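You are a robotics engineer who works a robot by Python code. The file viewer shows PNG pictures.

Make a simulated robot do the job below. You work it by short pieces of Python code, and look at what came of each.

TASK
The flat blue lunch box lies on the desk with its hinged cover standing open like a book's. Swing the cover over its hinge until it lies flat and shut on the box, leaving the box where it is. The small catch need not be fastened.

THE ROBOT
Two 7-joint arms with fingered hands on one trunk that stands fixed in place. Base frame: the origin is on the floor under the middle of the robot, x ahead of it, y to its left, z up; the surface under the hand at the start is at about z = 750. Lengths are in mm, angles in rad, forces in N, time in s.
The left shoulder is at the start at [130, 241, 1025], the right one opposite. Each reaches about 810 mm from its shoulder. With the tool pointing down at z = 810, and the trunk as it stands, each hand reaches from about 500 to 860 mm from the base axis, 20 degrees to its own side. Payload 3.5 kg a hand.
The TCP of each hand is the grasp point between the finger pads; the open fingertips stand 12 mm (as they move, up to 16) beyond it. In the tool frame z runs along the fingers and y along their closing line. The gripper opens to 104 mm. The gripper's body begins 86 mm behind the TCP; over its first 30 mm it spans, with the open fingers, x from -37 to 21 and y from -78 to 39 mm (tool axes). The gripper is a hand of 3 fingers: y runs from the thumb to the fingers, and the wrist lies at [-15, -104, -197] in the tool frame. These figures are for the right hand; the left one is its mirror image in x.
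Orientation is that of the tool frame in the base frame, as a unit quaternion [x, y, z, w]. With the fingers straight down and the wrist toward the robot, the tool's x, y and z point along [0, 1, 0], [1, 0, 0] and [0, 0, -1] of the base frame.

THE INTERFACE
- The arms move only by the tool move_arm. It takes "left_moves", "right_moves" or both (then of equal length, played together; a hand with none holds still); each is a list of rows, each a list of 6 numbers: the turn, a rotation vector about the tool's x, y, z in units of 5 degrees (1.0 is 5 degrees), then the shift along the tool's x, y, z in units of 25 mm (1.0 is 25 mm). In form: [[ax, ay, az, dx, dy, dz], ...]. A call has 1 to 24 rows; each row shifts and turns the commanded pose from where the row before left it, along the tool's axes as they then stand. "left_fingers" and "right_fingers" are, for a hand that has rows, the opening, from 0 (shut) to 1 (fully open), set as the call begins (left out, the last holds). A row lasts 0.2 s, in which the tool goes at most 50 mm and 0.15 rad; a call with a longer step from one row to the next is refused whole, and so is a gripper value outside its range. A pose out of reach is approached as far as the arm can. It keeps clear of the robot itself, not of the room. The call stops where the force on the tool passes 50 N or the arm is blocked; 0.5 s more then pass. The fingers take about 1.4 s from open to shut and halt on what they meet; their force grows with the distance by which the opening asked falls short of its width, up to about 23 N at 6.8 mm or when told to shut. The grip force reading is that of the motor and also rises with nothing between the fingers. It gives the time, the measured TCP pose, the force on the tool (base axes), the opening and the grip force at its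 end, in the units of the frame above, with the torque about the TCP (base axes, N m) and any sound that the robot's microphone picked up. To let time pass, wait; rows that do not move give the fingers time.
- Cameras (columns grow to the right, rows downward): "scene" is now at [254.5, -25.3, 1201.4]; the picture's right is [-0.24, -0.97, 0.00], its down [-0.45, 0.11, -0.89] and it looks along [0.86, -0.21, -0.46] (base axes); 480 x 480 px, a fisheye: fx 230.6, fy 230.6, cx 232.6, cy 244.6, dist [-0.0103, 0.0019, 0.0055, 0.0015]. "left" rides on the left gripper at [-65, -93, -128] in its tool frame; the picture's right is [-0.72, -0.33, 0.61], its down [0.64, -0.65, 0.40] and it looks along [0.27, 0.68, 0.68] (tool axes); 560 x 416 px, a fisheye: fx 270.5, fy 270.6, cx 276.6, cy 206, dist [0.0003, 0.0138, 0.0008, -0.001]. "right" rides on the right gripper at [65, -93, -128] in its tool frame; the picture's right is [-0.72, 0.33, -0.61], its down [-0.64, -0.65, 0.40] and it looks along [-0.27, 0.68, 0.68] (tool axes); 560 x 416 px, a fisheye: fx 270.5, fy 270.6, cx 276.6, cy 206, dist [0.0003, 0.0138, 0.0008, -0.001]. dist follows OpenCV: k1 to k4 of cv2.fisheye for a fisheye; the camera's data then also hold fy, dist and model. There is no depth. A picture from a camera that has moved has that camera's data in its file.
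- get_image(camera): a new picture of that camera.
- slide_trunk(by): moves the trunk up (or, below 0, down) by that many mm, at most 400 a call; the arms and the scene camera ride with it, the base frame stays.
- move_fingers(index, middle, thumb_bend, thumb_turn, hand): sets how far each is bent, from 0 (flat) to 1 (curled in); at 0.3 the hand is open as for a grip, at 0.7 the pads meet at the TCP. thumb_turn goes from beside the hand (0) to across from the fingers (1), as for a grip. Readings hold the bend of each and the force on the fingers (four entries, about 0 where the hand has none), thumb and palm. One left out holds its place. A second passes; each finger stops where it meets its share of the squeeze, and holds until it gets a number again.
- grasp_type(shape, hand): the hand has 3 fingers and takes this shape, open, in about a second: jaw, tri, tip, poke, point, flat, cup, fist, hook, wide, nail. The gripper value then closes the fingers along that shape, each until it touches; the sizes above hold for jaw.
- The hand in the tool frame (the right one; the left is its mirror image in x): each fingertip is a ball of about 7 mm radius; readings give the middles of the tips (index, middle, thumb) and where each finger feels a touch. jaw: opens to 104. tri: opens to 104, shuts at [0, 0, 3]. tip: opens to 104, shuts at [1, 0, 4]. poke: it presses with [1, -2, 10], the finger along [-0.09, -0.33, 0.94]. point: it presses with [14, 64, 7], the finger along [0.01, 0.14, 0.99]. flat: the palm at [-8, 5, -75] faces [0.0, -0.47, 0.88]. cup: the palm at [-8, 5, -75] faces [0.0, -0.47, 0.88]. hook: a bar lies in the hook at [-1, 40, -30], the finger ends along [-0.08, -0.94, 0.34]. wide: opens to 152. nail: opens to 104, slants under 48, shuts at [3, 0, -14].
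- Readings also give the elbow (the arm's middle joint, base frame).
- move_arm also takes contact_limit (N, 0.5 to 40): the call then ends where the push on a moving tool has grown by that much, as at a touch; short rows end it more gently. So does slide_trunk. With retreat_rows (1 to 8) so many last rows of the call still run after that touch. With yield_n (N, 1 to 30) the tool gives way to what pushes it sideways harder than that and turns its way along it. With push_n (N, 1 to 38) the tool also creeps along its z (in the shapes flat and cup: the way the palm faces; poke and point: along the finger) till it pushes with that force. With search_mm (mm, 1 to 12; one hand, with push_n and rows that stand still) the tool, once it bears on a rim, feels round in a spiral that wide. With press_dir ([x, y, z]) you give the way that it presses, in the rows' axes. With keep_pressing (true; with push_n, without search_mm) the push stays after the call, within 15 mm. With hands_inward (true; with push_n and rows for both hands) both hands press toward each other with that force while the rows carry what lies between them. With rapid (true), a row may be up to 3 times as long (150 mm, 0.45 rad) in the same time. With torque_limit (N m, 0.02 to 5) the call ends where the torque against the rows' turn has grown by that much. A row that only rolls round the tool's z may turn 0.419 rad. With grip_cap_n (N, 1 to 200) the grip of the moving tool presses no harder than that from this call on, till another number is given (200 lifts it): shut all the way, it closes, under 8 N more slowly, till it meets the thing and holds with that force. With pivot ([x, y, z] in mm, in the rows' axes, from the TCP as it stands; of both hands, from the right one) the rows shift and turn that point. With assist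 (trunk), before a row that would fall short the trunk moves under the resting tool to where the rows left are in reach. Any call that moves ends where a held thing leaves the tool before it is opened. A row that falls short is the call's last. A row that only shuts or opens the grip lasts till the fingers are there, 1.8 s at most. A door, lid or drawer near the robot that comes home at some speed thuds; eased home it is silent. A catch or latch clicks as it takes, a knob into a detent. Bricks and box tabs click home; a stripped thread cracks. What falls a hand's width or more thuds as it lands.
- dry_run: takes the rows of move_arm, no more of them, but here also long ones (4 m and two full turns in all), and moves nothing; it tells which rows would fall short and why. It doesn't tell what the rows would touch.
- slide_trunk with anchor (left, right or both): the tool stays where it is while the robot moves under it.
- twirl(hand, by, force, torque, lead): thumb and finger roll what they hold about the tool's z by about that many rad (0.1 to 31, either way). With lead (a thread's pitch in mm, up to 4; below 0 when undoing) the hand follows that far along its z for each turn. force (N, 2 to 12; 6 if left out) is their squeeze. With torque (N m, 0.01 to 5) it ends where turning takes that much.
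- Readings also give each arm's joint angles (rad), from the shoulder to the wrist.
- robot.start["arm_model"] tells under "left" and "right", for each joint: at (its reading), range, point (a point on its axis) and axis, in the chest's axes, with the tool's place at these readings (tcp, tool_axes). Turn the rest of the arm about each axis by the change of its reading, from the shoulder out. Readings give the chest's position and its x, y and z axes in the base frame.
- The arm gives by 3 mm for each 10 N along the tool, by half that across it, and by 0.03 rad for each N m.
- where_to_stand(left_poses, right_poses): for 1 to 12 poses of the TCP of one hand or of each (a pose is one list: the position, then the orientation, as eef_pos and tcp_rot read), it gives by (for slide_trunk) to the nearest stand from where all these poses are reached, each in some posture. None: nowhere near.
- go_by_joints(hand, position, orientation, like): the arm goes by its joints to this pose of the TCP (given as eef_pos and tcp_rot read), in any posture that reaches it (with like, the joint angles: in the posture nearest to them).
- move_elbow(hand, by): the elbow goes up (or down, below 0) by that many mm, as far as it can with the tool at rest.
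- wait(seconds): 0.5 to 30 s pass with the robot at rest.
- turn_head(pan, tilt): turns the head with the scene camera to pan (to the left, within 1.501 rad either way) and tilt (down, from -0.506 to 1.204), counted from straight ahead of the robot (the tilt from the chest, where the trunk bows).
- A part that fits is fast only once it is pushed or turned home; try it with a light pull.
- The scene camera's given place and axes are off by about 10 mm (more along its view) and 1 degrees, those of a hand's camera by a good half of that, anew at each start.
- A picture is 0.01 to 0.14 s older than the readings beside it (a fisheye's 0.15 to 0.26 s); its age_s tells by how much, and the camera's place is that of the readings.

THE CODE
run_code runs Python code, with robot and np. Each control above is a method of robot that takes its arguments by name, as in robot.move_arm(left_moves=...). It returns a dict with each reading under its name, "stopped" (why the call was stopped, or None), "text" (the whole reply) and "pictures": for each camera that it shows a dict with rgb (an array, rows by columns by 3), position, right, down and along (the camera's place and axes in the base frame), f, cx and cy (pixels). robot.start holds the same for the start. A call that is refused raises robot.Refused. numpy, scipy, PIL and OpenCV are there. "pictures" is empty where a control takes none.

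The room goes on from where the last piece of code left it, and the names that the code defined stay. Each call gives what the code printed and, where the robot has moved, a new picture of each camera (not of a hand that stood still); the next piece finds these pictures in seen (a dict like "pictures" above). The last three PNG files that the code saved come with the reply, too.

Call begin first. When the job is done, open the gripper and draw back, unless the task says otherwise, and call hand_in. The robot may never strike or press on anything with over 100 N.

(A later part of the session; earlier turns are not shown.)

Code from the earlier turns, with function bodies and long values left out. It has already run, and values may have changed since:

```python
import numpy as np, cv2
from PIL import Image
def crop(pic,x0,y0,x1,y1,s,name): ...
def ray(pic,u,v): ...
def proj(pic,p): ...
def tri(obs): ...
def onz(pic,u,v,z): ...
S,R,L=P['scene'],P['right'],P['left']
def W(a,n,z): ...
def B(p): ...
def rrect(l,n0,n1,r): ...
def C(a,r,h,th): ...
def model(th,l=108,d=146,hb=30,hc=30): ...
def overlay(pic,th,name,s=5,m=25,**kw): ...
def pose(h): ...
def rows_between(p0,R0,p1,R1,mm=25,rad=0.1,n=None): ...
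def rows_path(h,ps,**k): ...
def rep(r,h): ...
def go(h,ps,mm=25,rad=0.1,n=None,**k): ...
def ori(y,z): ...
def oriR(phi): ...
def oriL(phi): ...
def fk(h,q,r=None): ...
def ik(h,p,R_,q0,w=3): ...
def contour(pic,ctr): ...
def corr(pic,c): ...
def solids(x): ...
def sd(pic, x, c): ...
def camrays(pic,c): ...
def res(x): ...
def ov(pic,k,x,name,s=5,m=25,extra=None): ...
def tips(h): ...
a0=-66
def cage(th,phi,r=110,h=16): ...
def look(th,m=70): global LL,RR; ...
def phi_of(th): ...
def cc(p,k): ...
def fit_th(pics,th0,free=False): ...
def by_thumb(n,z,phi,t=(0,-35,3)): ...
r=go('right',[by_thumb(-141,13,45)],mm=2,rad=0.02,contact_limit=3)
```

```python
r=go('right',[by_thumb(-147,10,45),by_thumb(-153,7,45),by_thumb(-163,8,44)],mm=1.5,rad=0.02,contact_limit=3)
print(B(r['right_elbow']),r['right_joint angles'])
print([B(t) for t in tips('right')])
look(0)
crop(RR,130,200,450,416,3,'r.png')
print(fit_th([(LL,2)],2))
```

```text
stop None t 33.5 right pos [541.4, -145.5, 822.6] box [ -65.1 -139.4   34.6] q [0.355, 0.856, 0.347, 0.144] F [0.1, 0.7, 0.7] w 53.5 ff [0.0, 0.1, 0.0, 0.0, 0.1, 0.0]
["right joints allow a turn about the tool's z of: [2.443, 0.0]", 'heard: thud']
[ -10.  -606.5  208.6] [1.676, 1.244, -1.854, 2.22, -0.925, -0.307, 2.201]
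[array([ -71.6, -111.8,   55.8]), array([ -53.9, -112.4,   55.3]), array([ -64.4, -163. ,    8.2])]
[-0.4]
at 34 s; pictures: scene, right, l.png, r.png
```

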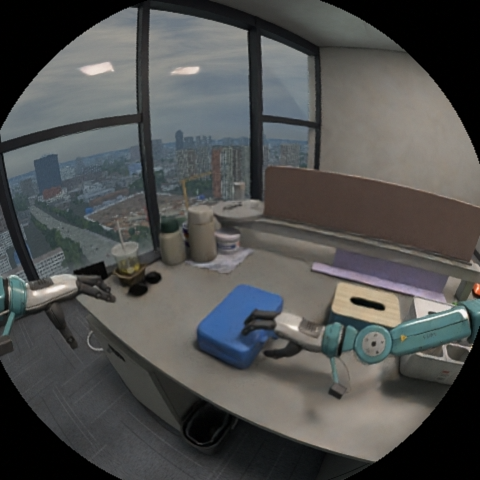

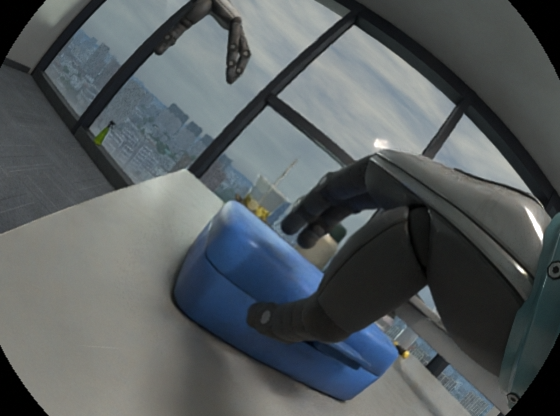

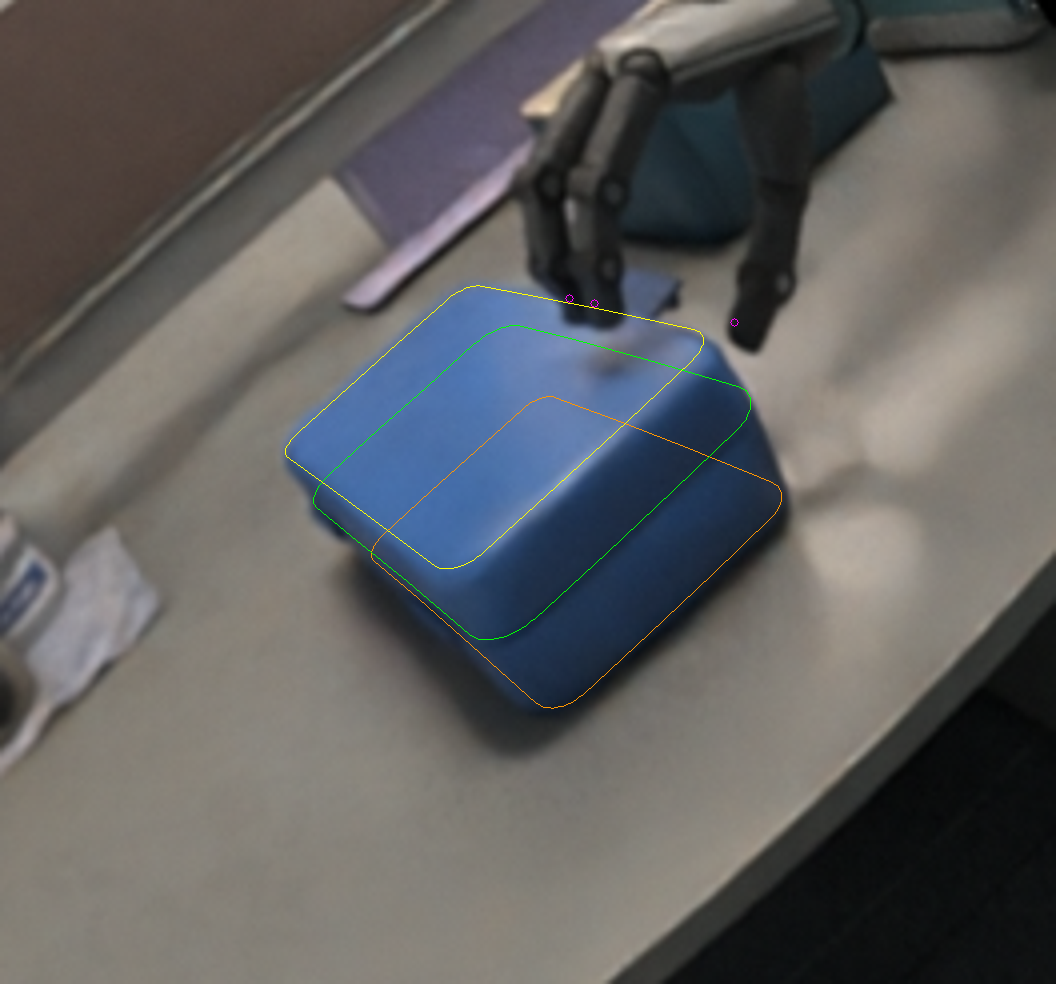

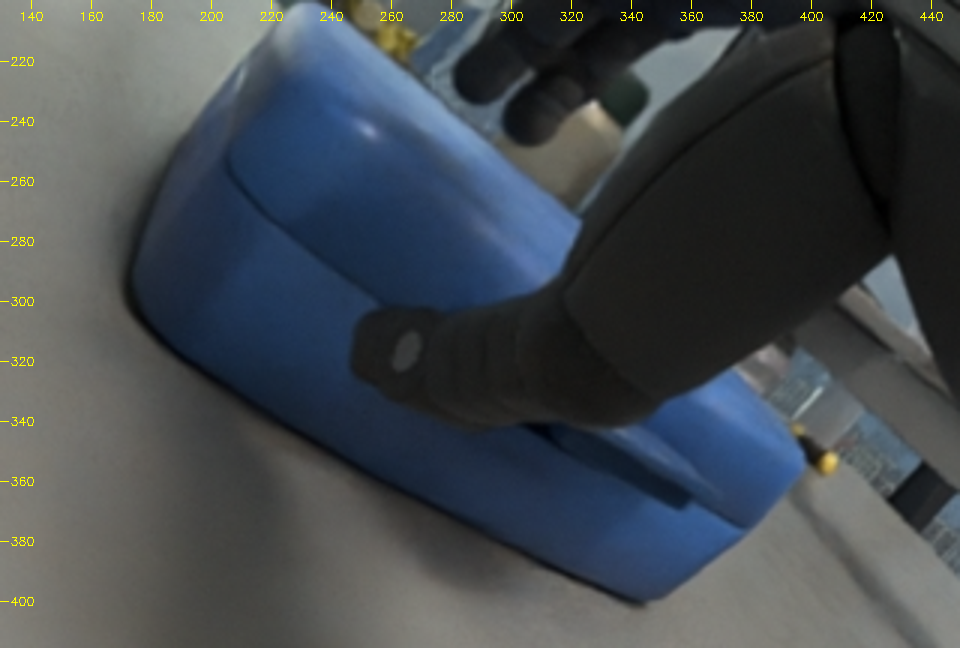

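```python
ps=[(W(-72,-148,70),oriR(40)),(W(-85,-150,130),oriR(28))]
d=robot.dry_run(right_moves=rows_path('right',ps,mm=10,rad=0.04));print(d['text'])
if 'every row is in reach' in d['text']:
    r=go('right',ps,mm=10,rad=0.04,contact_limit=5)
    r=go('right',[(W(-110,-175,200),oriR(15))],mm=12,rad=0.04,right_fingers=1.0)
    print(B(r['right_elbow']),r['right_joint angles'])
    r=robot.wait(seconds=2);rep(r,'right')
    look(0,m=40)
    SS=robot.get_image(camera='scene')['pictures']['scene']
    print('angle, dx, dy, yaw',fit_th([(LL,2),(SS,0)],2,free=True))
    Image.fromarray(np.hstack([S['rgb'],SS['rgb']])).resize((1728,864),Image.BICUBIC).save('s.png')
```

```text
every row is in reach
right fingertips at the last pose, as now bent (base frame): [[538.0, -111.0, 930.0], [550.0, -123.0, 930.0], [499.0, -159.0, 898.0]]
stop None t 37.9 right pos [518.9, -138.0, 917.4] box [ -86.3 -150.   129.4] q [0.37, 0.897, 0.222, 0.093] F [-0.2, 0.9, -0.7] w 53.5 ff [0.0, 0.1, 0.1, 0.0, 0.0, 0.1]
["right joints allow a turn about the tool's z of: [0.524, 0.0]"]
stop None t 39.7 right pos [484.4, -140.6, 988.6] box [-108.9 -176.2  200.6] q [0.378, 0.917, 0.119, 0.05] F [-0.7, 0.3, 0.1] w 104.3 ff [0.0, 0.0, 0.0, 0.0, 0.0, 0.0]
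["right joints allow a turn about the tool's z of: [2.967, -3.491]"]
[ -45.8 -600.5  382.2] [2.981, 1.021, -2.299, 2.304, 1.754, -0.599, 0.469]
stop None t 41.7 right pos [484.4, -140.5, 988.4] box [-109.  -176.1  200.4] q [0.378, 0.917, 0.119, 0.05] F [-0.6, -0.9, -0.4] w 104.3 ff [0.0, 0.0, 0.0, 0.0, 0.1, 0.0]
angle, dx, dy, yaw [ 0.1  2.1 -0.9 -2. ]
at 42 s; pictures: scene, right, l.png, s.png
```

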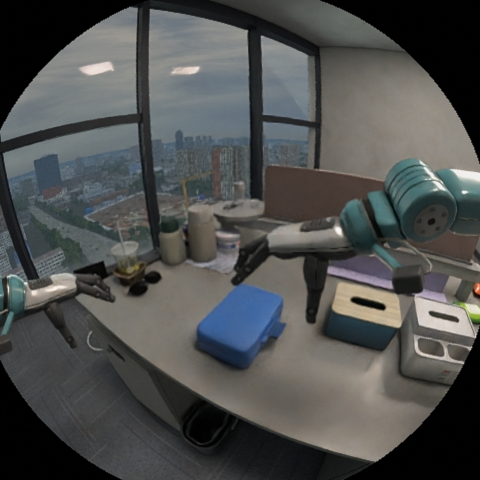

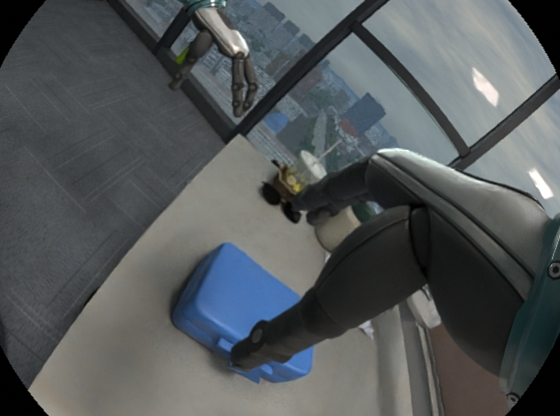

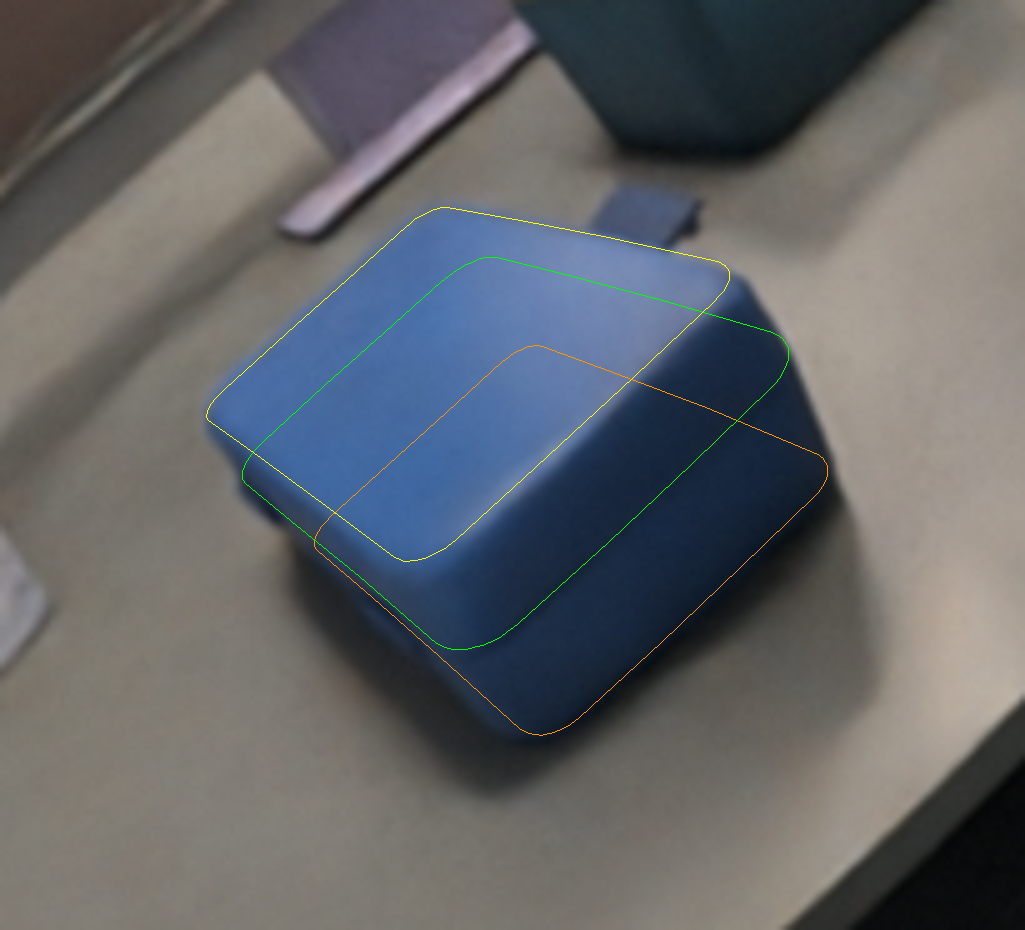

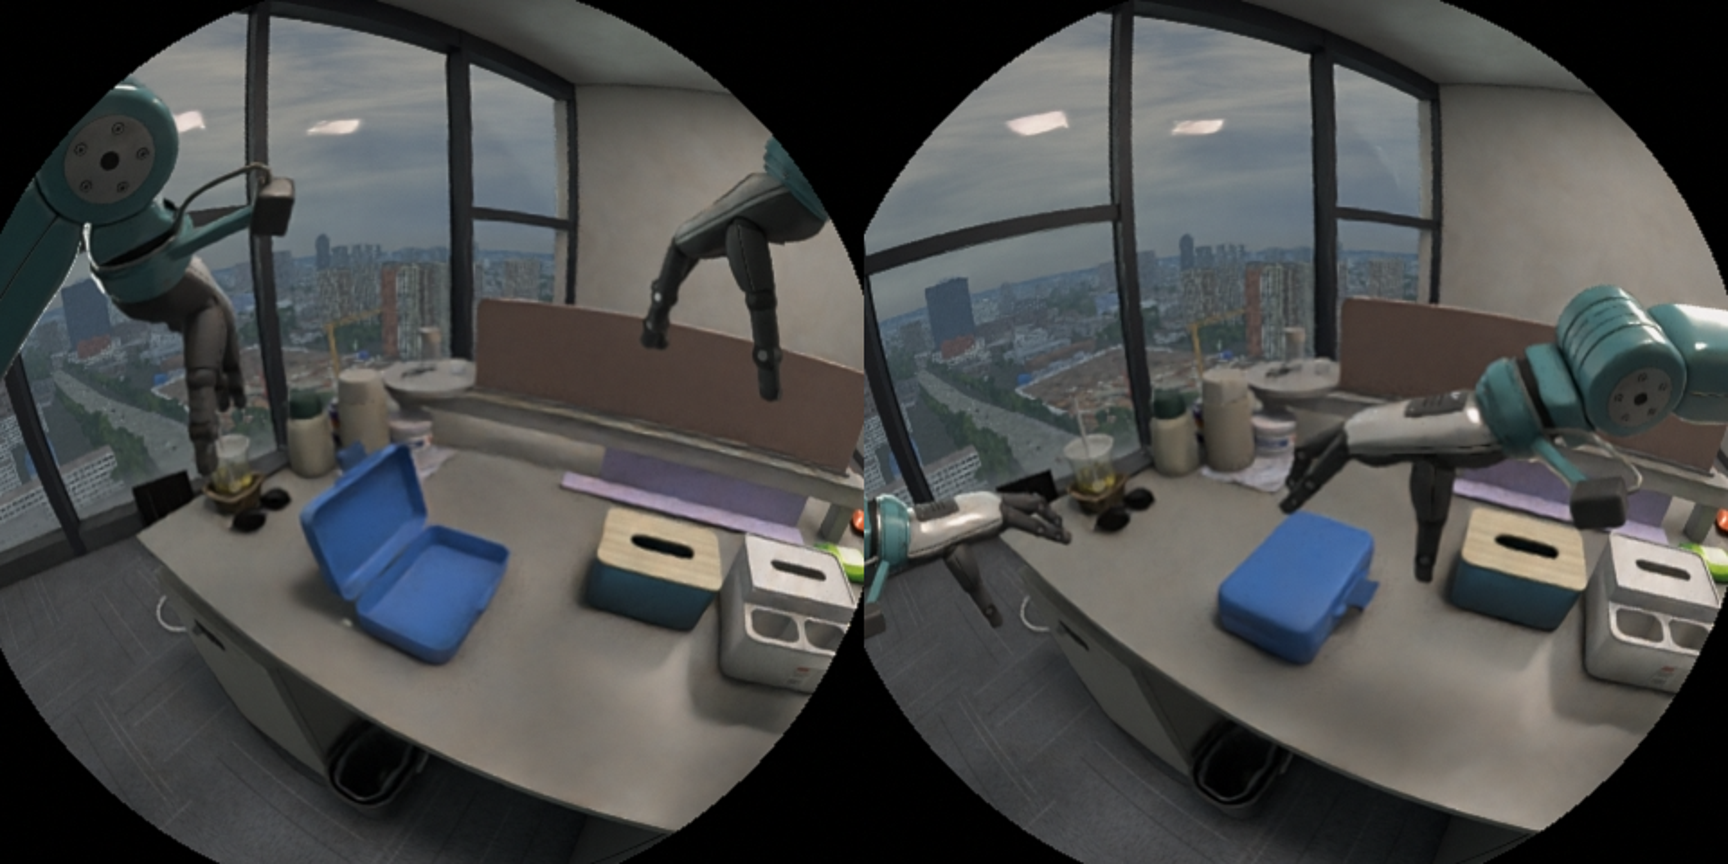

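Request:
hand_in()

```text
Handed in.
```

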